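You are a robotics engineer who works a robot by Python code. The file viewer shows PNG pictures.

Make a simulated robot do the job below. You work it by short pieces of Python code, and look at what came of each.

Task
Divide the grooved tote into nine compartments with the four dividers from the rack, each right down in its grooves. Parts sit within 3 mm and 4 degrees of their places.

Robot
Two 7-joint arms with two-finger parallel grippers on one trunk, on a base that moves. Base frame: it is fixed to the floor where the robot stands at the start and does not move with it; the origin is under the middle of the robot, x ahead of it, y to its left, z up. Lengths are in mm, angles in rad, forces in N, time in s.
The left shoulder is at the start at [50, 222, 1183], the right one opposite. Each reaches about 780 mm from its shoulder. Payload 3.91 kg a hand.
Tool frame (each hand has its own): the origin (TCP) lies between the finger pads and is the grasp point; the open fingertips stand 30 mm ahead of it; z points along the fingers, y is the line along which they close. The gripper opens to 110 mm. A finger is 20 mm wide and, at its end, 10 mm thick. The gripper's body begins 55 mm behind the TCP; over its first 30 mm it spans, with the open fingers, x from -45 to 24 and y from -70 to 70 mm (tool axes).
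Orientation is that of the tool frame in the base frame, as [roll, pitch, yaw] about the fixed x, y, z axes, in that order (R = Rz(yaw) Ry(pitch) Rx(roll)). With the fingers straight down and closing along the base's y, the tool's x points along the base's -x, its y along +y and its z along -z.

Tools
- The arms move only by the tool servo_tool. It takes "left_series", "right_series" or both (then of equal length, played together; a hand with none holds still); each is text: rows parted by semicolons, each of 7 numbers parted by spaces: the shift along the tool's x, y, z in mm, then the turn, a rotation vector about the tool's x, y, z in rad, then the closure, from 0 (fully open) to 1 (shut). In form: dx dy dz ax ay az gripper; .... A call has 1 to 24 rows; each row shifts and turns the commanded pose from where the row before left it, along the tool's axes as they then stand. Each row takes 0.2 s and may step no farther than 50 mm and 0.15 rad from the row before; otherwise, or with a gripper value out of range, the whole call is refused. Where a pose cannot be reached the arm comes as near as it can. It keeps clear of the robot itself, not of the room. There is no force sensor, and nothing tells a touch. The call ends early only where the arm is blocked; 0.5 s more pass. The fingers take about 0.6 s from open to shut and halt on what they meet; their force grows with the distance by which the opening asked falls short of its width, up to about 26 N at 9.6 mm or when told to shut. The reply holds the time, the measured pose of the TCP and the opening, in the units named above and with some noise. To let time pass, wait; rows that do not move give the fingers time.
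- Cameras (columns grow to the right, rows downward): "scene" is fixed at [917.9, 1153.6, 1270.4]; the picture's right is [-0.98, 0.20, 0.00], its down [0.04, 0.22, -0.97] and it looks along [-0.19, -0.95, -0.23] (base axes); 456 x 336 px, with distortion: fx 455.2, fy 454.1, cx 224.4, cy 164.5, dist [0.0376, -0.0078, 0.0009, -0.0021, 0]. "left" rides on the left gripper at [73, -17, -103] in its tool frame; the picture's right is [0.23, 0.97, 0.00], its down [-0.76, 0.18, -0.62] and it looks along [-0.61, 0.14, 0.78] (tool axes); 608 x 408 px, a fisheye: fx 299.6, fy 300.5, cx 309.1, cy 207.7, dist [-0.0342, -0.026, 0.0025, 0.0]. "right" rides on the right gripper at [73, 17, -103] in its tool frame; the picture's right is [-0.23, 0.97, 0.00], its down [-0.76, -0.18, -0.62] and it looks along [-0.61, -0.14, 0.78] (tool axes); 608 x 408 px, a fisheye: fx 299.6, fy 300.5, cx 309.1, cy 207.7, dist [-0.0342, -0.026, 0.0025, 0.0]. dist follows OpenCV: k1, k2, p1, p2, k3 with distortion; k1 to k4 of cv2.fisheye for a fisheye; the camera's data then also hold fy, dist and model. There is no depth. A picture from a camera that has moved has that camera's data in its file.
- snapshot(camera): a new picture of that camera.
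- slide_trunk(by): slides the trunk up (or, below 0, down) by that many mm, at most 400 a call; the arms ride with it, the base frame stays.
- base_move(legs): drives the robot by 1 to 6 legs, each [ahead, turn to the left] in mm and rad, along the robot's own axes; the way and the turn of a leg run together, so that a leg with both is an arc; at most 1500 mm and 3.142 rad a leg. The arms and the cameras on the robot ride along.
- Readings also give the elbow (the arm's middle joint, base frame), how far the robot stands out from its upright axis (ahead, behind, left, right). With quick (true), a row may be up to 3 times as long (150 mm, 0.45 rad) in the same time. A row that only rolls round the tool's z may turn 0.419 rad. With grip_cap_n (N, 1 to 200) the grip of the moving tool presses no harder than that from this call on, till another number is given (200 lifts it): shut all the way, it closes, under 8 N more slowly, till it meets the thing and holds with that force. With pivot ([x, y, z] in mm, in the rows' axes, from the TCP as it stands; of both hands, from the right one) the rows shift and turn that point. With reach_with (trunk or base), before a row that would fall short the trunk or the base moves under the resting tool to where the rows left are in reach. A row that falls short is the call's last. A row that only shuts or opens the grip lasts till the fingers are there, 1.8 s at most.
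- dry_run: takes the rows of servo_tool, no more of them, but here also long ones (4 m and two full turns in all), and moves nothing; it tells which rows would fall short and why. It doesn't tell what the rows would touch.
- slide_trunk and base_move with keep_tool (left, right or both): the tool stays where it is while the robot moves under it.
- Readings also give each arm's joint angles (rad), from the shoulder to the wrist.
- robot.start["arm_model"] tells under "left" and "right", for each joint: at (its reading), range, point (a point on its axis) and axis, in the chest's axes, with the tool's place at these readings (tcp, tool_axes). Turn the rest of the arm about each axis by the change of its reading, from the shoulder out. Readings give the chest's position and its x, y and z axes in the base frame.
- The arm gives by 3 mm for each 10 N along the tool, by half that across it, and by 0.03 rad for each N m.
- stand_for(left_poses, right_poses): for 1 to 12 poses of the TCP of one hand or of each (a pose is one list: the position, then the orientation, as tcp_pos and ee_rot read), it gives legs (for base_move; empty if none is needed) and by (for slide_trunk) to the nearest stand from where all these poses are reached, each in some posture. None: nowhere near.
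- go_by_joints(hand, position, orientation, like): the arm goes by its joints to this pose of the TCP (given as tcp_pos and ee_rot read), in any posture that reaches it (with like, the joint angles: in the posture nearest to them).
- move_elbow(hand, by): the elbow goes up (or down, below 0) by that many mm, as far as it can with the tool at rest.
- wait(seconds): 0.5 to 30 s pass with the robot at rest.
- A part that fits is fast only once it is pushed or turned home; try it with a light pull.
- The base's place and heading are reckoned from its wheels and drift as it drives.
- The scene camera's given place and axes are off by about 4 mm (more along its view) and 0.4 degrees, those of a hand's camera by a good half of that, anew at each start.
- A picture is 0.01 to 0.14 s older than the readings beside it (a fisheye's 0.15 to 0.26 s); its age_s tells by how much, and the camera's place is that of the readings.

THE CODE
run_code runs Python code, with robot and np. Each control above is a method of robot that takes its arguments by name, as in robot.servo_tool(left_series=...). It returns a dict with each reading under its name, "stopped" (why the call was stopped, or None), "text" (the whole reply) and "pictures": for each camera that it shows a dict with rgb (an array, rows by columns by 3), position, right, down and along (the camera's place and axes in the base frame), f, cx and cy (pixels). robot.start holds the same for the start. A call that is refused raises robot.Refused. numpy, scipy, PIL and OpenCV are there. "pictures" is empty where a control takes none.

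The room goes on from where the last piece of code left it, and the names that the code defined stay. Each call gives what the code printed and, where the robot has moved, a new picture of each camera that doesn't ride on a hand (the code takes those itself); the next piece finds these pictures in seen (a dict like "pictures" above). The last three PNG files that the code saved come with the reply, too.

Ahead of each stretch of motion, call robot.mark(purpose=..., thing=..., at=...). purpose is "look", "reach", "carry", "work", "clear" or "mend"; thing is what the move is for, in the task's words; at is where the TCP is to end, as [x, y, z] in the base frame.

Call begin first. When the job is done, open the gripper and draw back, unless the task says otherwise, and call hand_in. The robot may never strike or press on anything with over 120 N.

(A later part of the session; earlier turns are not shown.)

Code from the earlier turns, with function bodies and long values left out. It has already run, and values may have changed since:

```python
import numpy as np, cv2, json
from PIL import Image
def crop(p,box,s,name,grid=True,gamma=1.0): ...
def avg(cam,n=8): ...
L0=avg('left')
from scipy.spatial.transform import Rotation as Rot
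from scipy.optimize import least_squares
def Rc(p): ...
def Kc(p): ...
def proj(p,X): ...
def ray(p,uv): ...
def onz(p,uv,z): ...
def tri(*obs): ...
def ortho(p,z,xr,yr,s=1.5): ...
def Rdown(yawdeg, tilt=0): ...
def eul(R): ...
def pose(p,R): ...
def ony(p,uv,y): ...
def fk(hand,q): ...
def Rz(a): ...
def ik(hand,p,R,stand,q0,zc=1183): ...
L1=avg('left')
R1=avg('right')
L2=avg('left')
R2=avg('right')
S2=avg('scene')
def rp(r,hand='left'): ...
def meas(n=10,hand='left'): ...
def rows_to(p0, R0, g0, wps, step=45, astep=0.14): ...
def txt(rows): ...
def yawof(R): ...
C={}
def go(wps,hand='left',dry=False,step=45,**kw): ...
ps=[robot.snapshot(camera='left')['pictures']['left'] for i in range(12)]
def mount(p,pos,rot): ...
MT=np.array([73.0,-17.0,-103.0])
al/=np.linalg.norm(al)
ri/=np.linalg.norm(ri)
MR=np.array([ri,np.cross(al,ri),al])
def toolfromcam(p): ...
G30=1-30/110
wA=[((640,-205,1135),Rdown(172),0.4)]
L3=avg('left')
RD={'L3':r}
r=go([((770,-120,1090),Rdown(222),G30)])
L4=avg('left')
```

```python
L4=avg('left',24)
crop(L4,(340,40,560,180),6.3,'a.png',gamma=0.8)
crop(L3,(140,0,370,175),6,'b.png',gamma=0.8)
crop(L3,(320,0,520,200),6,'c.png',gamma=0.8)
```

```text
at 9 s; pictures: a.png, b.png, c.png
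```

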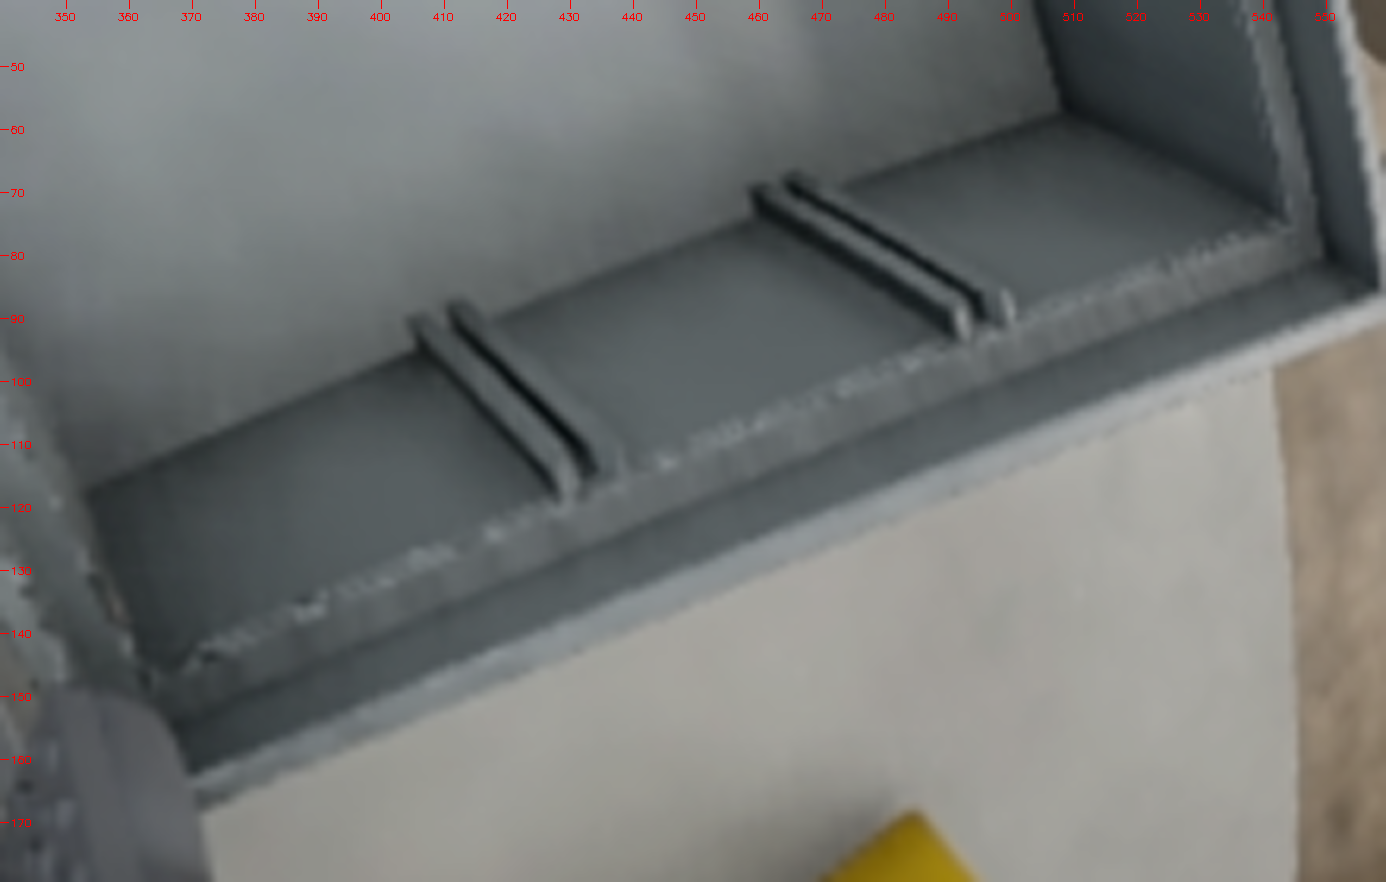

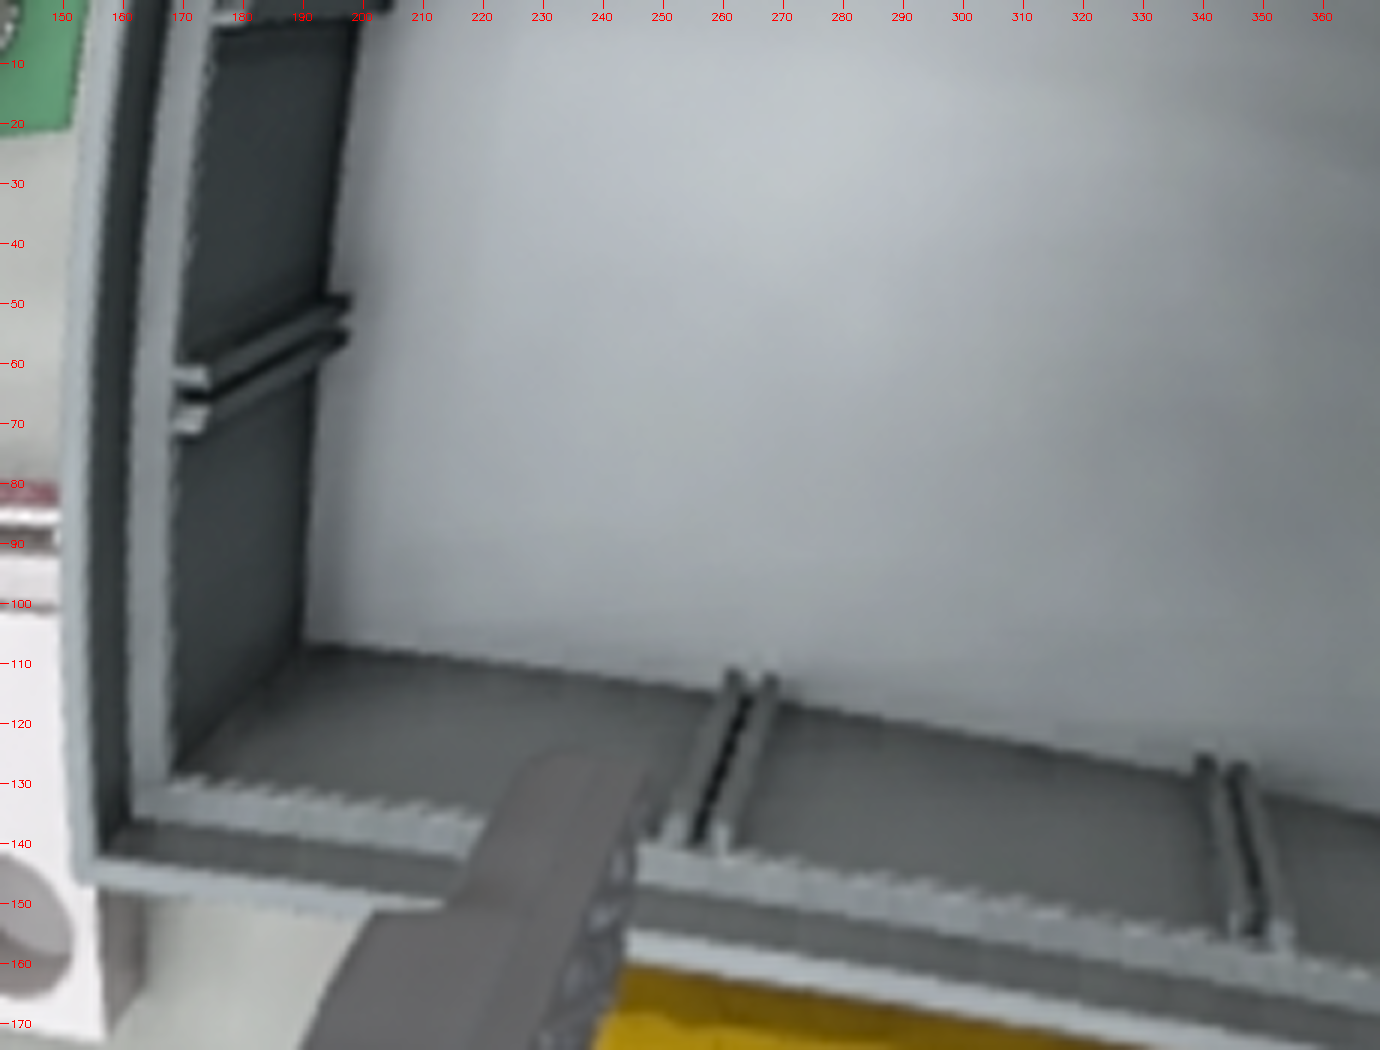

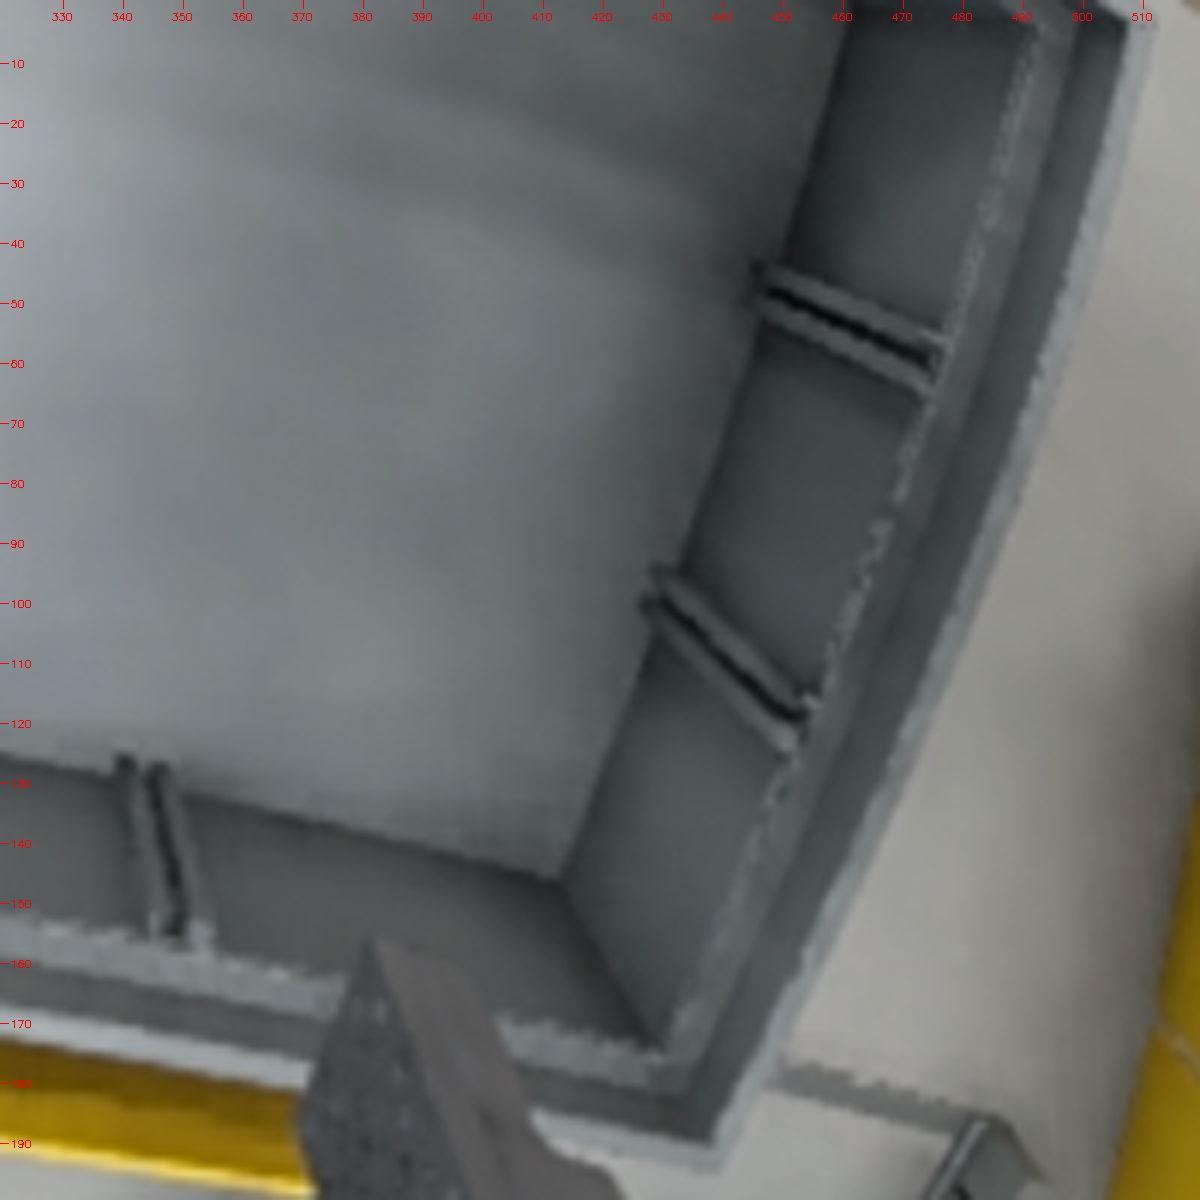

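```python
crop(L2,(160,0,400,190),5.5,'a.png',gamma=0.8)
crop(L2,(350,0,600,190),5.5,'b.png',gamma=0.8)
crop(L4,(170,10,340,180),7,'c.png',gamma=0.8)
```

```text
at 9 s; pictures: a.png, b.png, c.png
```

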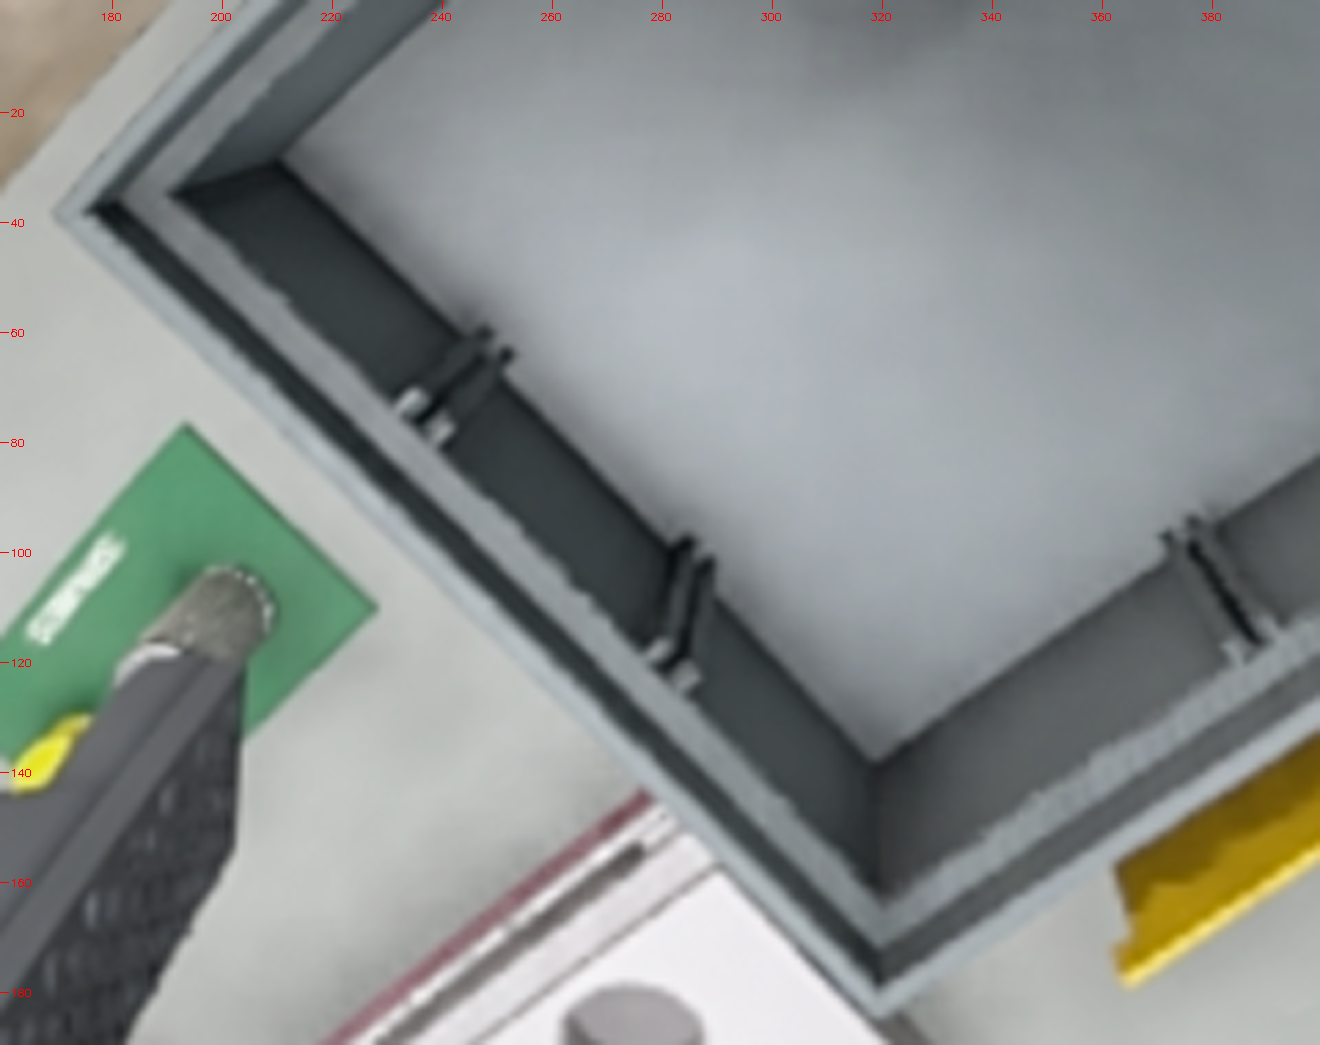

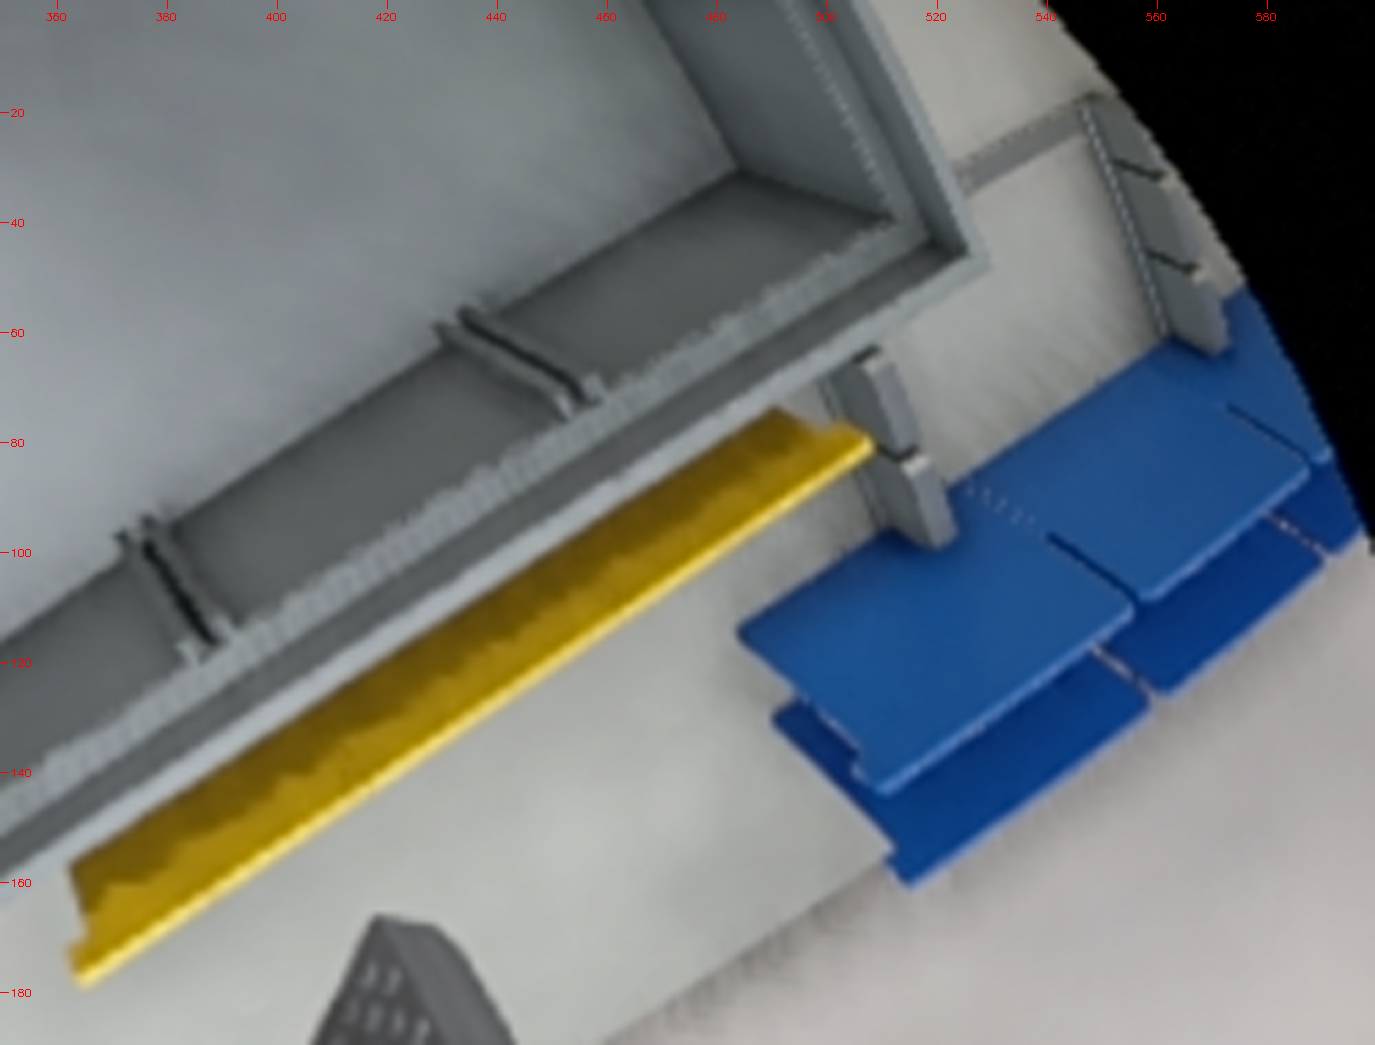

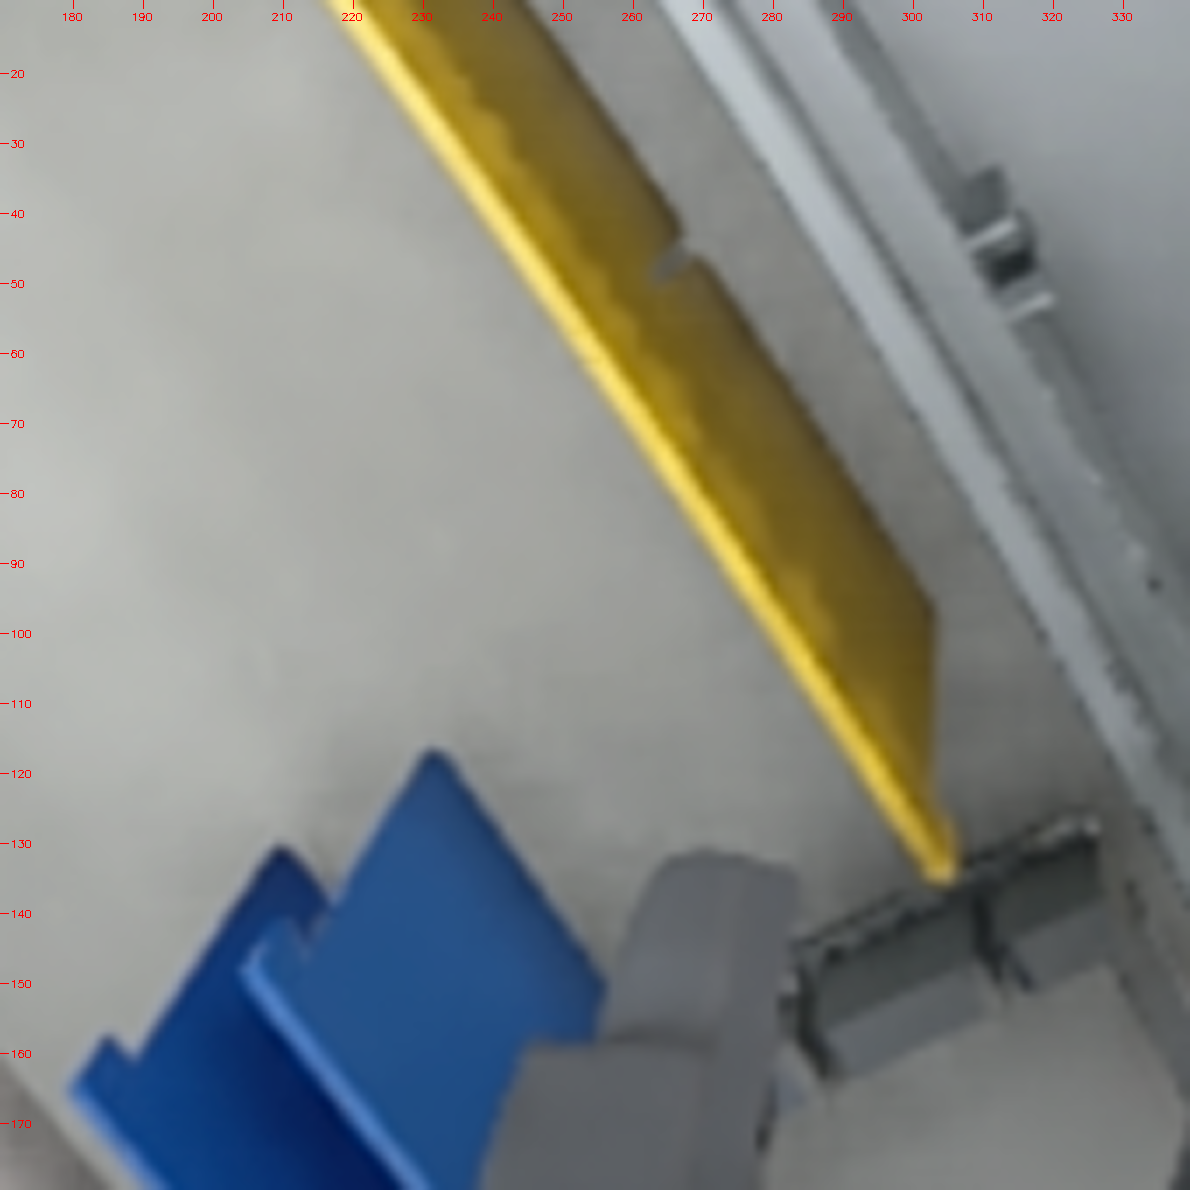

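```python
V={'L0':L0,'L1':L1,'L2':L2,'L3':L3,'L4':L4,'R1':R1,'R2':R2,'S':S2}
STAND={'L0':'b0','L1':'b1','R1':'b1'}
def adj(p,mt,ve=None,be=None):
    # mt: mount error in camera axes (3 shift mm, 3 rot mrad); ve: view error in base axes; be: base error x,y,yaw
    q=dict(p); R=Rc(p); pos=p['position']+R.T@mt[:3]; R=Rot.from_rotvec(mt[3:]/1000).as_matrix().T@R
    if ve is not None: pos=pos+ve[:3]; R=R@Rot.from_rotvec(ve[3:]/1000).as_matrix().T
    if be is not None:
        B=Rz(be[2]/1000); c=np.array([228,0,0]); pos=B@(pos-c)+c+[be[0],be[1],0]; R=R@B.T
    q['position']=pos; q['right'],q['down'],q['along']=R; return q
class Par:
    def __init__(s): s.v={};s.m={};s.sd={}
    def add(s,k,val,sd,mean=None):
        s.v[k]=np.atleast_1d(np.array(val,float)); s.m[k]=s.v[k].copy() if mean is None else np.array(mean,float); s.sd[k]=np.ones(len(s.v[k]))*sd
    def solve(s,fun,keys,loss='soft_l1',fs=1.0):
        sl={};i=0
        for k in keys: sl[k]=slice(i,i+len(s.v[k])); i+=len(s.v[k])
        x0=np.concatenate([s.v[k] for k in keys]); m=np.concatenate([s.m[k] for k in keys]); sd=np.concatenate([s.sd[k] for k in keys])
        def f(x):
            for k in keys: s.v[k]=x[sl[k]].copy()
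            e=fun()
            if loss=='soft_l1': e=np.sign(e)*fs*np.sqrt(2*(np.sqrt(1+(e/fs)**2)-1))
            if loss=='cauchy': e=np.sign(e)*fs*np.sqrt(np.log(1+(e/fs)**2))
            return np.r_[e,(x-m)/sd]
        o=least_squares(f,x0,x_scale='jac',diff_step=None,max_nfev=30); f(o.x)
        s.err={k:np.sqrt(np.diag(np.linalg.inv(o.jac.T@o.jac)))[sl[k]] for k in keys}
        return o
    def show(s,keys):
        for k in keys: print(k,s.v[k],'+-',s.err.get(k))
Q=Par()
Q.add('tote',[613,-201,-6.8,910],[30,30,5,10])
Q.add('ro',[150,200],[0.7,0.7]);Q.add('ri',[146,196],5);Q.add('li',[135,185],10);Q.add('dz',[22,114],10)
Q.add('mL',np.zeros(6),[1.5,1.5,1.5,3,3,3]);Q.add('mR',np.zeros(6),[1.5,1.5,1.5,3,3,3]);Q.add('mS',np.zeros(6),[6,6,8,10,10,10])
Q.add('b0',np.zeros(3),[6,6,15]);Q.add('b1',np.zeros(3),[4,4,12])
for k in V: Q.add('e'+k,np.zeros(6),[.4,.4,.4,.7,.7,.7])
def cam(k): return adj(V[k],Q.v['m'+k[0]],Q.v['e'+k],Q.v[STAND[k]] if k in STAND else None)
def TW(P_,t=None):
    t=Q.v['tote'] if t is None else t
    return np.atleast_2d(P_)@Rz(np.radians(t[2])).T+[t[0],t[1],t[3]]
def tpt(n,sa,sb):
    v=Q.v
    d,z={'RO':(v['ro'],0),'RI':(v['ri'],0),'LI':(v['li'],-v['dz'][0]),'F':(v['li'],-v['dz'][1])}[n]
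    return TW([sa*d[0],sb*d[1],z])[0]
OB={'L2':[('RO',-1,-1,168.95,38.4),('RI',-1,-1,174.4,37.7),('LI',-1,-1,190,34.6),('F',-1,-1,209.9,28.6),('F',1,-1,318.95,138.6),('LI',1,-1,319.9,164.6),('RI',1,-1,319.3,179.5),('RO',1,-1,319.5,184),('F',1,1,484.2,30.4),('LI',1,1,512.2,39.3),('RI',1,1,525.7,45.7),('RO',1,1,529.7,47.3)],
'L3':[('F',1,-1,190,106.5),('LI',1,-1,168.2,129),('RI',1,-1,155.7,142.3),('RO',1,-1,152.3,146.3),('F',1,1,413.5,146.3),('LI',1,1,429.7,174.5),('RI',1,1,438,190.3),('RO',1,1,439.5,194.8),('RI',-1,1,507.3,2.3)],
'L4':[('F',1,1,353,117.8),('F',-1,1,508.4,57.1),('LI',-1,1,543.8,74.7),('RI',-1,1,558.7,85.7)]}
def fpts():
    e=[]
    for k,l in OB.items():
        c=cam(k); e.append((proj(c,[tpt(*o[:3]) for o in l])-[o[3:] for o in l]).ravel()/0.4)
    return np.concatenate(e)
ks=['tote','ro','ri','li','dz','mL','eL2','eL3','eL4']
Q.solve(fpts,ks); Q.show(ks); print(fpts()*0.4)
```

```text
tote [ 611.48 -191.33   -6.52  915.8 ] +- [0.61 0.53 0.17 1.79]
ro [150.47 200.06] +- [0.46 0.53]
ri [144.39 194.06] +- [0.53 0.61]
li [135.57 185.55] +- [0.72 0.82]
dz [ 23.92 112.41] +- [1.54 1.96]
mL [-0.57  1.2   1.14 -2.67 -2.5   1.17] +- [0.89 1.1  1.25 1.72 2.16 2.38]
eL2 [ 0.07  0.09 -0.07 -0.27  0.02  0.88] +- [0.38 0.38 0.35 0.67 0.67 0.65]
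eL3 [-0.01 -0.35 -0.2  -0.36  0.15 -0.72] +- [0.35 0.35 0.36 0.64 0.65 0.64]
eL4 [-0.06  0.25  0.27  0.39  0.31 -0.29] +- [0.39 0.38 0.38 0.68 0.68 0.68]
[-0.06  0.    0.25  0.02 -0.08  0.08  0.07  0.02 -0.06  0.43  0.55 -0.2   0.87  0.44  0.08  0.76 -0.28 -0.48 -0.47 -0.46  0.14 -0.55 -0.25 -0.06
  0.05 -0.08 -0.11  0.05  0.04 -0.14 -0.09 -0.53 -0.67  0.12  0.12  0.24 -0.42  0.02 -0.26 -0.31  0.1   0.25 -0.23 -0.22  0.65  0.24 -0.07  0.25
  0.39  0.13]
at 9 s; pictures: none, as the robot has not moved
```

```python
from scipy.ndimage import map_coordinates, gaussian_filter
OPEN={'L0':110,'L1':110,'L2':110,'L3':66,'L4':30,'R1':110,'R2':110}
def hitbox(o,X,lo,hi):
    d=X-o; d=np.where(np.abs(d)<1e-9,1e-9,d)
    t1=(np.array(lo)-o)/d;t2=(np.array(hi)-o)/d
    tn=np.minimum(t1,t2).max(1);tf=np.maximum(t1,t2).min(1)
    return (tn<tf)&(tf>0)&(tn<0.998)
MRr=MR*np.array([1,-1,1]); MRr[0]*=-1; MTr=MT*np.array([1,-1,1])
def toolof(k):
    p=V[k]; R=Rc(p).T@(MR if k[0]=='L' else MRr); return p['position']-R@(MT if k[0]=='L' else MTr),R
HELD={}
def visible(k,X,tote=True):
    c=cam(k); ok=np.ones(len(X),bool); uv=proj(c,X); H,W=c['rgb'].shape[:2]
    ok&=(uv[:,0]>4)&(uv[:,0]<W-5)&(uv[:,1]>4)&(uv[:,1]<H-5)&((X-c['position'])@c['along']>0)
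    if k[0]!='S':
        ok&=np.hypot(uv[:,0]-309,uv[:,1]-208)<298
        tp,tR=toolof(k); Xt=(X-tp)@tR; o=(V[k]['position']-tp)@tR; h=OPEN[k]/2
        bx=[((-50,-90,-200),(27,90,-52))]
        for s in (1,-1):
            bx+=[((-13,min(s*(h-2),s*(h+13)),-60),(13,max(s*(h-2),s*(h+13)),33)),((-13,min(s*(h-2),s*(h+20)),-60),(13,max(s*(h-2),s*(h+20)),3))]
        bx+=HELD.get(k,[])
        for lo,hi in bx: ok&=~hitbox(o,Xt,lo,hi)
    if tote:
        t=Q.v['tote']; B=Rz(np.radians(t[2])); c0=np.array([t[0],t[1],t[3]]); Xl=(X-c0)@B; o=(c['position']-c0)@B
        ro,ri,li,dz=Q.v['ro']-.5,Q.v['ri']+.5,Q.v['li']+.5,Q.v['dz']
        for s in (1,-1):
            for ax in (0,1):
                for a,b,z0,z1 in [(ri[ax],ro[ax],-dz[0],-.5),(li[ax],ri[ax],-120,-dz[0]-.5)]:
                    lo=[-ro[0],-ro[1],z0];hi=[ro[0],ro[1],z1]; lo[ax]=min(s*a,s*b);hi[ax]=max(s*a,s*b)
                    if z0==-120: lo[1-ax]=-ri[1-ax];hi[1-ax]=ri[1-ax]
                    ok&=~hitbox(o,Xl,lo,hi)
    return ok
def tedges():
    v=Q.v;E={}
    for n,d,z in [('RO',v['ro'],0),('RI',v['ri'],0),('LO',v['ri'],-v['dz'][0]),('LI',v['li'],-v['dz'][0]),('F',v['li'],-v['dz'][1])]:
        for s in (1,-1):
            E[n,'a',s]=TW([[s*d[0],-d[1],z],[s*d[0],d[1],z]]); E[n,'b',s]=TW([[-d[0],s*d[1],z],[d[0],s*d[1],z]])
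    return E
def edges(): return tedges()
IMG={}
def img(k):
    if k not in IMG: IMG[k]=[V[k]['rgb'][...,i].astype(float) for i in range(3)]
    return IMG[k]
def detect(k,key,seg,rng=2.0,n=40,thr=4,tote=True):
    c=cam(k); t=np.linspace(.04,.96,n); X=seg[0]+np.outer(t,seg[1]-seg[0]); dX=(seg[1]-seg[0])/np.linalg.norm(seg[1]-seg[0])
    ok=visible(k,X,tote); t=t[ok];X=X[ok]
    if len(t)==0: return None
    uv=proj(c,X); tg=proj(c,X+dX)-uv; tg/=np.linalg.norm(tg,axis=1)[:,None]; nm=np.c_[-tg[:,1],tg[:,0]]
    s=np.arange(-rng-.5,rng+.51,.125); al=np.arange(-2,2.1,1)
    G=uv[:,None,None,:]+s[None,:,None,None]*nm[:,None,None,:]+al[None,None,:,None]*tg[:,None,None,:]
    pr=np.stack([map_coordinates(I,[G[...,1],G[...,0]],order=3,mode='nearest').mean(2) for I in img(k)],-1)
    g=np.linalg.norm(pr[:,8:]-pr[:,:-8],axis=2)/np.sqrt(3); ss=s[4:-4]
    i=g.argmax(1); ok=(i>0)&(i<len(ss)-1)&(g.max(1)>thr)
    if ok.sum()<3: return None
    return dict(k=k,key=key,t=t[ok],uv=(uv+ss[i][:,None]*nm)[ok],nm=nm[ok],w=1.0)
def eres(D,E=None,cams=None):
    E=edges() if E is None else E; cams={k:cam(k) for k in set(d['k'] for d in D)}; out=[]
    for d in D:
        s=E[d['key']]; X=s[0]+np.outer(d['t'],s[1]-s[0]); out.append(((proj(cams[d['k']],X)-d['uv'])*d['nm']).sum(1))
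    return out
def fedge(D): return np.concatenate([e*d['w']/(0.35*np.sqrt(max(1,len(e)/4))) for e,d in zip(eres(D),D)])
def overlay(k,box,s,name,E=None,D=None,gamma=0.8,vis=True):
    a=crop(V[k],box,s,name,gamma=gamma); c=cam(k); E=edges() if E is None else E
    for key,seg in E.items():
        n=max(3,int(np.linalg.norm(seg[1]-seg[0])/5)); X=seg[0]+np.outer(np.linspace(0,1,n),seg[1]-seg[0])
        if vis: X=X[visible(k,X)]
        if len(X)==0: continue
        for u in (proj(c,X)-box[:2]+.5)*s:
            if np.all(np.abs(u)<5000): cv2.circle(a,(int(u[0]),int(u[1])),1,(255,0,0),-1)
    Image.fromarray(a).save(name); return a
# rough start for other cameras
OB['S']=[('RO',-1,1,296,193.3),('RO',1,1,186,196),('RO',1,-1,186,163),('RO',-1,-1,270,161.5)]
OB['R1']=[('F',1,1,411,180.5),('RI',-1,-1,121,72),('RI',-1,1,456,27.5),('LI',-1,-1,136.5,73),('LI',1,1,425,211)]
OB['R2']=[('RI',1,-1,545.5,218),('F',1,-1,521,181),('RI',-1,-1,459,146)]
OB['L0']=[('F',1,-1,57,155),('RO',-1,1,181.5,80),('RI',1,-1,30.5,181)]
OB['L1']=[('F',1,-1,49.5,69.5),('RO',1,1,159,122.5)]
allk=['tote','ro','ri','li','dz','mL','mR','mS','b0','b1']+['e'+k for k in V]
Q.solve(fpts,allk); Q.show(allk[:10]); print(np.round(fpts()*.4,1)[50:])
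for it,rng in enumerate([2.0,1.5,1.25]):
    E=edges(); D=[d for k in V for key,seg in E.items() if key[0]!='LI' and not(k=='S' and key[0]=='LO') for d in [detect(k,key,seg,rng)] if d]
    Q.solve(lambda:fedge(D),allk,loss='cauchy',fs=0.6)
Q.show(allk)
print(np.median(np.abs(np.concatenate(eres(D)))))
overlay('L3',(140,0,520,200),3.6,'a.png');overlay('R1',(110,10,470,260),3.8,'b.png');overlay('S',(175,150,305,240),10,'c.png');
```

```text
tote [ 612.35 -190.93   -6.54  915.44] +- [0.56 0.51 0.12 1.35]
ro [149.7  199.35] +- [0.4  0.46]
ri [143.18 193.16] +- [0.47 0.53]
li [134.29 184.36] +- [0.54 0.61]
dz [ 22.92 110.45] +- [1.01 1.14]
mL [ 0.22  0.67  3.03 -2.87 -2.64  0.58] +- [0.79 0.9  0.98 1.65 1.65 1.65]
mR [-2.6  -0.11 -2.29 -1.6   0.53  0.53] +- [1.2  1.12 1.08 2.25 2.07 2.13]
mS [ 4.86 -1.29 -1.21  1.03 -1.45 -1.3 ] +- [4.07 3.75 5.14 2.7  2.96 3.84]
b0 [ 1.42  2.75 13.72] +- [1.32 1.57 3.19]
b1 [-0.24  3.18 12.61] +- [1.22 1.51 2.44]
[ 0.2  0.   0.1 -0.1 -0.1  0.  -0.2  0.   0.1 -0.  -0.2  0.  -0.6 -0.3  0.1 -1.7  0.8  1.2  0.6  0.3  0.  -1.3 -5.1  6.2 -0.6 -1.   0.  -0.   0.6
  0.8 -0.1  0.2  0.   2.1]
tote [ 612.69 -191.07   -6.62  917.09] +- [0.44 0.43 0.11 1.23]
ro [150.02 199.89] +- [0.32 0.4 ]
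ri [143.1  192.95] +- [0.3  0.39]
li [134.2  184.29] +- [0.37 0.43]
dz [ 20.56 113.28] +- [0.2  0.55]
mL [-0.71  0.06  2.42 -4.54 -0.29  2.12] +- [0.52 0.82 0.92 1.16 1.33 1.49]
mR [ 0.23 -0.19 -3.2   0.11 -1.6  -2.22] +- [0.91 1.02 1.01 1.44 1.46 1.63]
mS [ 5.08 12.13 -5.3  12.03 -2.52  2.76] +- [4.31 2.68 4.4  1.85 3.04 3.64]
b0 [1.87 2.59 8.86] +- [1.18 1.27 2.47]
b1 [ 0.91  2.24 11.7 ] +- [0.9  1.11 1.64]
eL0 [ 0.01  0.01 -0.07  0.25  0.02  0.02] +- [0.4  0.4  0.38 0.66 0.67 0.7 ]
eL1 [ 0.16 -0.01  0.07 -0.06 -0.27  0.09] +- [0.38 0.37 0.39 0.67 0.67 0.68]
eL2 [ 0.11  0.29 -0.03  0.12 -0.09  0.84] +- [0.35 0.36 0.28 0.63 0.64 0.63]
eL3 [ 0.06 -0.58 -0.08 -0.72 -0.24 -0.57] +- [0.32 0.32 0.29 0.6  0.61 0.63]
eL4 [-0.19  0.22 -0.03  0.15  0.53 -0.48] +- [0.37 0.37 0.33 0.67 0.66 0.65]
eR1 [-0.15  0.03  0.27  0.11 -0.17  0.08] +- [0.38 0.37 0.38 0.67 0.66 0.68]
eR2 [ 0.02  0.   -0.1   0.05  0.32 -0.04] +- [0.37 0.38 0.38 0.67 0.65 0.68]
eS [-0.02  0.03 -0.05 -0.06 -0.    0.01] +- [0.4 0.4 0.4 0.7 0.7 0.7]
0.13005822910069287
at 9 s; pictures: a.png, b.png, c.png
```

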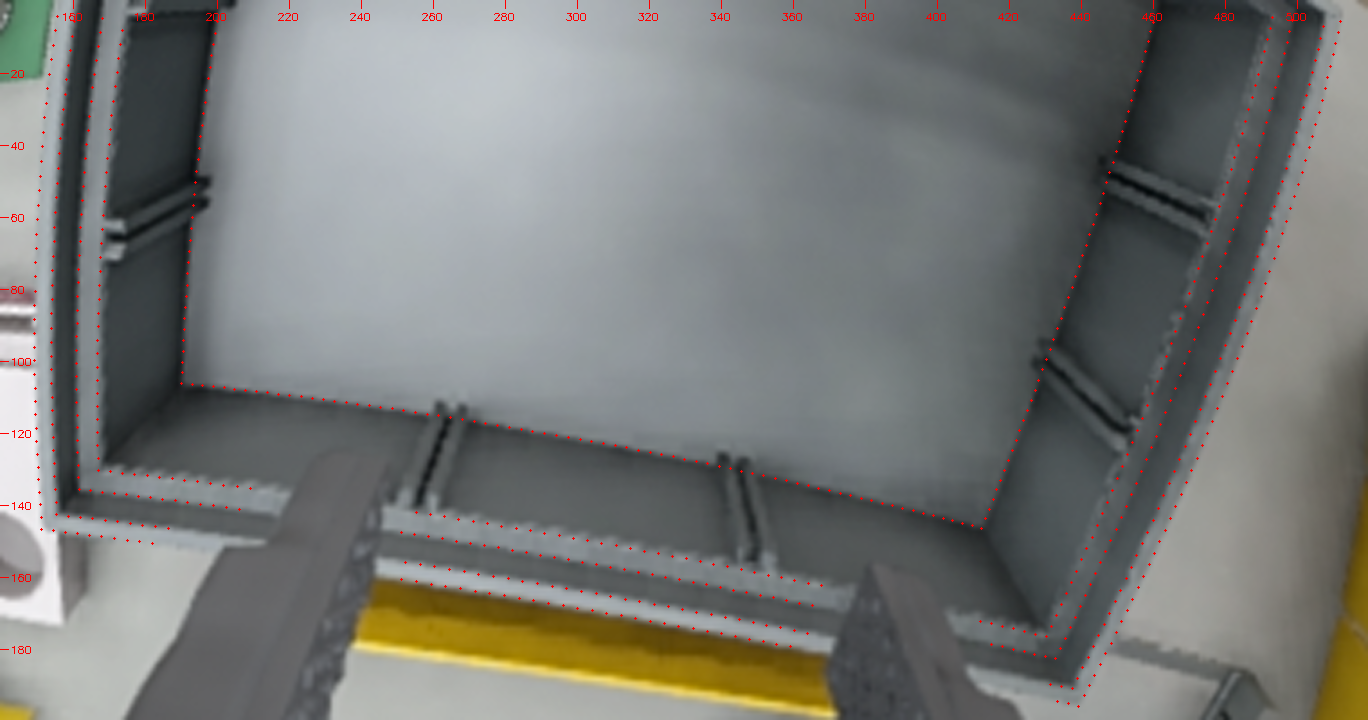

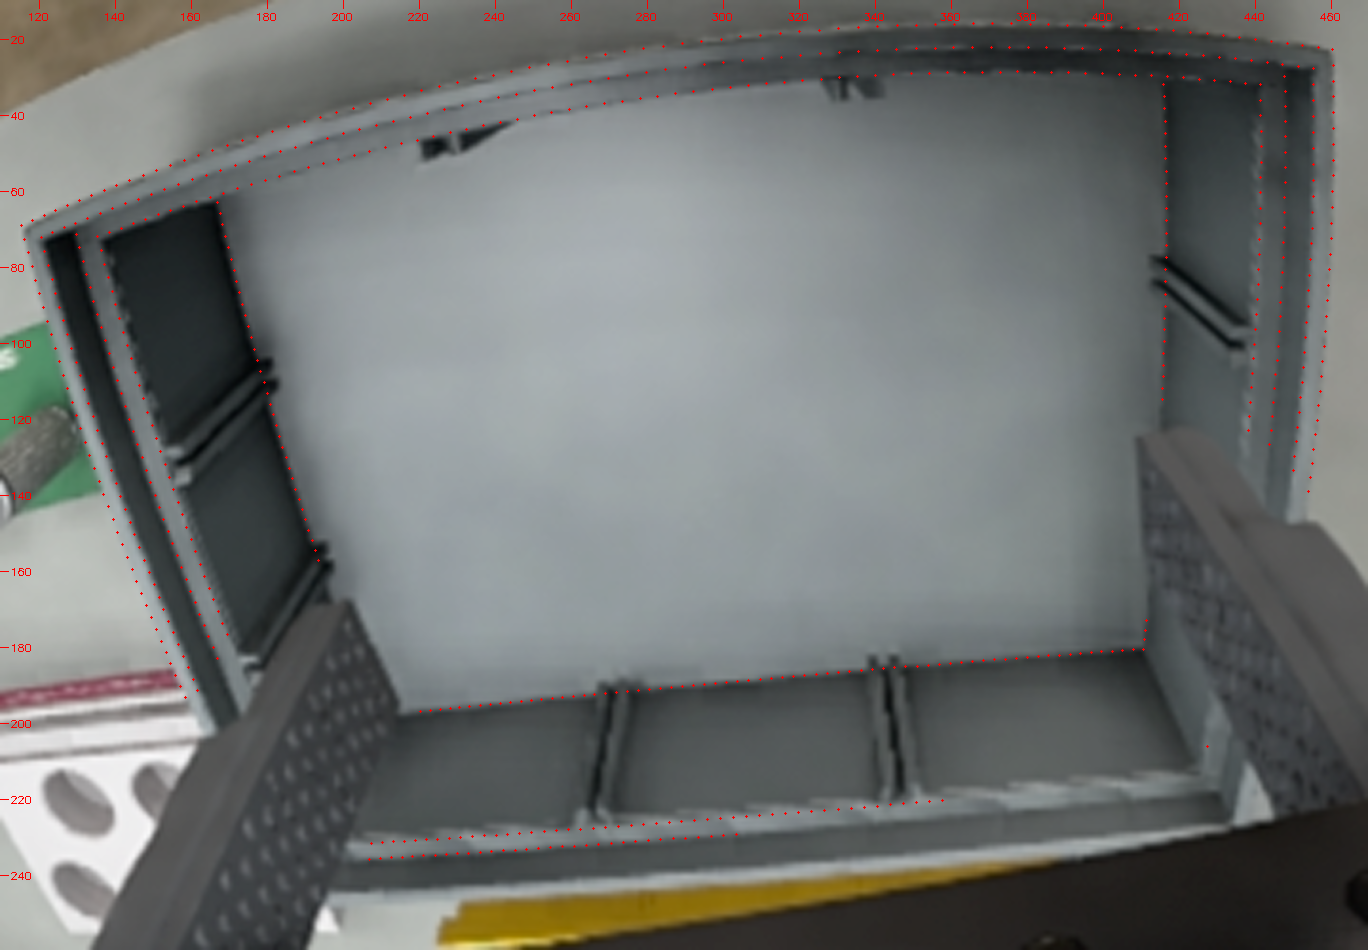

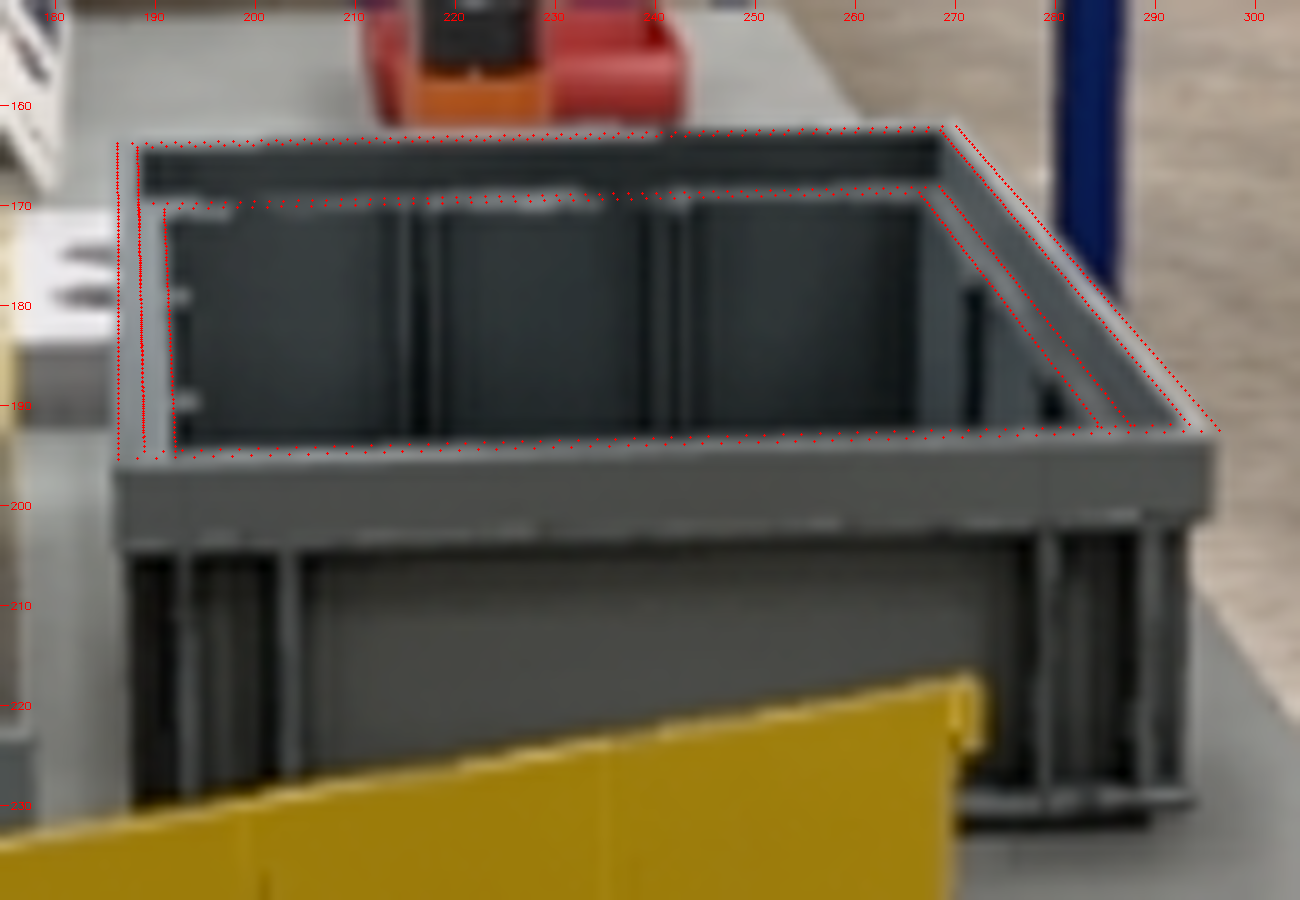

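```python
# divider pose: x,y,ztop,yaw(deg),lean(mrad about length),pitch(mrad)
Q.add('B1',[925,45,912,83,0,0],[30,30,10,5,15,3]);Q.add('B2',[965,40,912,83,0,0],[30,30,10,5,15,3])
Q.add('Y1',[738,213,910,14,0,0],[30,30,10,5,3,2]);Q.add('Y2',[797,-215,910,85,0,0],[30,30,10,5,3,2])
Q.add('dB',[190,183,14,110,3],[8,8,5,8,.7]);Q.add('dY',[141,133,14,110,3],[8,8,5,8,.7])
def DF(n):
    v=Q.v[n]; return v[:3], Rz(np.radians(v[3]))@Rot.from_rotvec([v[4]/1000,v[5]/1000,0]).as_matrix()
def DW(n,P_):
    o,R=DF(n); return np.atleast_2d(P_)@R.T+o
def outline(n):
    Le,Lb,he,H,th=Q.v['d'+n[0]]
    return {'top':((-Le,0),(Le,0),(0,1)),'bot':((-Lb,-H),(Lb,-H),(0,-1)),'e+':((Lb,-he-3),(Lb,-H+4),(1,0)),'e-':((-Lb,-he-3),(-Lb,-H+4),(-1,0)),
            'r+':((Le,-2),(Le,-he+2),(1,0)),'r-':((-Le,-2),(-Le,-he+2),(-1,0))},th
DIV=['B1','B2','Y1','Y2']
def dedges(names=None):
    E={}
    for n in (names or DIV):
        ol,th=outline(n); o,R=DF(n)
        for e,(a,b,_) in ol.items():
            for s in (1,-1): E[n,e,s]=np.array([[a[0],s*th/2,a[1]],[b[0],s*th/2,b[1]]])@R.T+o
    return E
def edges(): return {**tedges(),**dedges()}
def dpt(n,w,s):
    Le,Lb,he,H,th=Q.v['d'+n[0]]; return DW(n,[s*Le,0,0] if w=='T' else [s*Lb,0,-H])[0]
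OD={'L2':[('B1','B',-1,483.5,114.8),('B1','T',-1,510.2,144),('B2','B',-1,489.9,130.2),('B2','T',-1,514.6,160.5),('Y2','T',-1,364,178.3),('Y2','T',1,508,80.5)],
'L4':[('B1','B',-1,231.2,116.2),('B1','T',-1,204.7,148),('B2','B',-1,209.6,130.4),('B2','T',-1,180.3,165),('Y2','T',1,304,135),('Y2','B',1,303,96.5),('Y1','B',-1,485,168),('Y1','T',-1,518,205)],
'L3':[('B1','T',1,510,265.5),('B1','B',1,491.5,231),('B1','B',-1,343,205.5),('B1','T',-1,342.5,249)],
'S':[('B1','T',-1,141.2,187.5),('B1','T',1,123.3,236),('B2','T',-1,127,187.5),('B2','T',1,103.5,236.5),('B1','B',1,125.7,283),('B2','B',1,106.7,283.5),('Y1','T',-1,273,217),('Y1','T',1,157.8,236.5),('Y1','B',-1,269,261),('Y1','B',1,163,283.3)],
'L1':[('Y1','T',-1,318.3,14),('Y1','T',1,316.8,201),('B1','T',1,308,235.5),('B1','B',1,304.5,196),('B1','T',-1,106,177.5),('Y2','T',1,128,132),('Y2','T',-1,31,113.5)],
'L0':[('Y1','T',-1,279.2,168.5),('Y1','B',-1,284.5,142)]}
def fd():
    e=[]
    for k,l in OD.items():
        c=cam(k); e.append((proj(c,[dpt(*o[:3]) for o in l])-[o[3:] for o in l]).ravel()/0.6)
    return np.concatenate(e)
dk=DIV+['dB','dY']
Q.sd['ro'][:]=4
Q.solve(lambda:np.r_[fedge(D),fd()],allk+dk,loss='cauchy',fs=1); Q.show(allk[:10]+dk); print(np.round(fd()*.6,1))
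CH={}
def chroma(k,col):
    if (k,col) not in CH:
        a=V[k]['rgb'].astype(float); c=a[...,2]-(a[...,0]+a[...,1])/2; CH[k,col]=c if col=='B' else -c
    return CH[k,col]
def detectd(k,n,rng=2.0,others=DIV,skip=()):
    c=cam(k); o,R=DF(n); cl=(c['position']-o)@R; ol,th=outline(n); E=dedges([n]); out=[]
    for e,(a,b,nn) in ol.items():
        if e in skip: continue
        near=1 if cl[1]>0 else -1; sidevis=(cl[0]-a[0])*nn[0]+(cl[2]-a[1])*nn[1]>0
        if abs(cl[1])<6: continue
        s=-near if sidevis else near; seg=E[n,e,s]; L=np.linalg.norm(seg[1]-seg[0])
        t=np.linspace(.05,.95,max(4,int(L/6))); X=seg[0]+np.outer(t,seg[1]-seg[0]); ok=visible(k,X)
        for m in others:
            if m==n: continue
            om,Rm=DF(m); d=Q.v['d'+m[0]]
            ok&=~hitbox((c['position']-om)@Rm,(X-om)@Rm,(-d[0]-3,-4,-d[3]-2),(d[0]+3,4,3))
        t=t[ok];X=X[ok]
        if len(t)<3: continue
        dX=(seg[1]-seg[0])/L; uv=proj(c,X); tg=proj(c,X+dX)-uv; ln=np.linalg.norm(tg,axis=1)
        if ln.mean()*L<5: continue
        tg/=ln[:,None]; nm=np.c_[-tg[:,1],tg[:,0]]
        ou=proj(c,X+R@np.array([nn[0],0,nn[1]])*3)-uv; nm*=np.sign((ou*nm).sum(1))[:,None]
        ss=np.arange(-rng-.5,rng+.51,.125); al=np.arange(-1,1.1,1)
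        G=uv[:,None,None,:]+ss[None,:,None,None]*nm[:,None,None,:]+al[None,None,:,None]*tg[:,None,None,:]
        pr=map_coordinates(chroma(k,n[0]),[G[...,1],G[...,0]],order=3,mode='nearest').mean(2)
        g=pr[:,:-8]-pr[:,8:]; s2=ss[4:-4]; i=g.argmax(1); ok=(i>0)&(i<len(s2)-1)&(g.max(1)>8)&(pr[:,-1]<0.5*pr[:,0]+8)
        if ok.sum()>=3: out.append(dict(k=k,key=(n,e,s),t=t[ok],uv=(uv+s2[i][:,None]*nm)[ok],nm=nm[ok],w=0.8))
    return out
def detT(k,rng): return [d for key,seg in tedges().items() if key[0]!='LI' and not(k[0]=='S' and key[0]=='LO') for d in [detect(k,key,seg,rng)] if d]
for rng in (2,1.5):
    D=[d for k in V for d in detT(k,rng)]+[d for k in V for n in DIV for d in detectd(k,n,rng)]
    Q.solve(lambda:np.r_[fedge(D),fd()*0.4],allk+dk,loss='cauchy',fs=0.7)
Q.show(allk+dk)
overlay('L2',(350,0,600,190),5.5,'a.png',dedges());overlay('L4',(170,0,530,280),3.8,'b.png',dedges());overlay('S',(90,150,310,300),6,'c.png',dedges());
```

```text
tote [ 612.58 -191.1    -6.63  917.23] +- [0.43 0.43 0.11 1.29]
ro [149.9  199.79] +- [0.4  0.52]
ri [143.11 192.95] +- [0.38 0.5 ]
li [134.26 184.33] +- [0.42 0.52]
dz [ 20.66 113.47] +- [0.19 0.56]
mL [-0.64  0.15  2.32 -4.26 -0.64  2.25] +- [0.52 0.8  0.89 1.08 1.27 1.43]
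mR [ 0.3  -0.13 -3.18  0.19 -1.74 -2.26] +- [1.04 0.99 0.98 1.4  1.42 1.58]
mS [ 5.74 12.25 -2.32 12.26 -2.86  2.81] +- [3.35 2.22 4.09 1.53 2.45 2.58]
b0 [2.06 2.26 9.17] +- [1.2  1.34 2.05]
b1 [ 0.81  2.25 11.55] +- [0.85 1.18 1.41]
B1 [922.78  57.42 913.57  83.44  -1.67   1.23] +- [1.18 1.02 1.51 0.19 7.54 2.31]
B2 [962.19  53.52 914.14  83.38  -5.96   0.58] +- [1.36 1.16 1.64 0.25 8.12 2.56]
Y1 [737.67 210.   906.13  13.66   0.08   0.64] +- [1.03 1.17 1.59 0.25 2.89 1.86]
Y2 [ 797.06 -215.98  904.54   85.04    0.62   -0.15] +- [1.04 0.76 1.71 0.28 2.95 1.96]
dB [189.64 181.34  14.   109.13   3.  ] +- [0.74 0.79 5.   1.09 0.7 ]
dY [140.66 131.93  14.   109.07   3.  ] +- [0.58 0.81 5.   1.27 0.7 ]
[-0.3 -0.3 -0.7 -0.6  0.2 -0.1  0.6 -0.1  0.3  0.1 -0.2 -1.2 -0.2  0.  -0.1  0.   0.1 -0.1 -0.2 -0.2  0.1  0.  -1.   0.2 -1.2 -0.3 -0.7 -1.2 -0.1
  0.  -2.4 -0.5 -0.3  0.1  1.  -0.8 -0.2  0.  -0.  -0.1 -0.   0.3 -0.  -0.1  0.4 -0.2  0.   0.  -0.1  0.1 -0.1 -0.4 -0.1 -0.2  0.2 -0.2 -0.  -0.2
  0.1  0.3  0.3  0.4 -0.1  0.3  0.1  0.4 -0.1 -0.  -0.3 -0.7  0.3  0.3  0.4 -0.7]
tote [ 612.38 -191.18   -6.62  916.67] +- [0.42 0.43 0.1  1.28]
ro [150.1 200. ] +- [0.4  0.51]
ri [143.27 193.06] +- [0.37 0.49]
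li [134.39 184.43] +- [0.42 0.51]
dz [ 20.62 113.5 ] +- [0.2  0.57]
mL [-0.52  0.03  2.46 -3.83 -1.39  2.38] +- [0.5  0.79 0.88 1.   1.22 1.4 ]
mR [-0.24 -0.79 -3.32 -0.23 -1.8  -1.63] +- [1.02 0.99 0.98 1.4  1.35 1.54]
mS [12.61  6.91 -0.07  8.43 -7.3   5.83] +- [2.88 2.09 3.7  1.47 2.13 2.37]
b0 [ 1.32  2.46 11.8 ] +- [1.17 1.33 1.73]
b1 [ 0.68  2.07 13.04] +- [0.84 1.15 1.21]
eL0 [0.01 0.01 0.06 0.33 0.12 0.02] +- [0.4  0.4  0.36 0.63 0.66 0.7 ]
eL1 [ 0.17  0.    0.14  0.08 -0.42  0.17] +- [0.38 0.37 0.35 0.65 0.65 0.68]
eL2 [ 0.11  0.27 -0.01 -0.23 -0.    1.46] +- [0.35 0.36 0.28 0.62 0.62 0.58]
eL3 [ 0.1  -0.46 -0.32 -0.86 -0.38 -0.76] +- [0.32 0.32 0.27 0.58 0.6  0.54]
eL4 [-0.16  0.11 -0.   -0.11  0.97 -1.04] +- [0.38 0.37 0.3  0.64 0.64 0.57]
eR1 [-0.16  0.02  0.26  0.15 -0.24  0.01] +- [0.38 0.37 0.37 0.65 0.66 0.67]
eR2 [-0.01  0.03 -0.12  0.08  0.38 -0.  ] +- [0.37 0.38 0.38 0.67 0.64 0.67]
eS [-0.05  0.02 -0.03 -0.05 -0.03  0.03] +- [0.4 0.4 0.4 0.7 0.7 0.7]
B1 [921.5   56.87 915.5   83.45  -3.04  -0.67] +- [1.16 0.94 1.76 0.14 6.76 2.45]
B2 [960.89  52.53 916.    83.52  -7.77  -0.09] +- [1.24 1.   1.55 0.16 7.67 2.52]
Y1 [736.36 210.17 907.78  13.66   1.18  -0.12] +- [0.86 1.02 1.35 0.15 2.09 1.7 ]
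Y2 [ 795.63 -216.39  907.87   84.83   -2.58   -0.09] +- [0.73 0.66 1.4  0.16 2.46 1.89]
dB [189.44 182.13  14.03 108.86   3.05] +- [0.71 0.57 5.   1.41 0.47]
dY [139.54 132.2   14.06 108.75   3.07] +- [0.95 0.42 5.   0.59 0.26]
at 9 s; pictures: a.png, b.png, c.png
```

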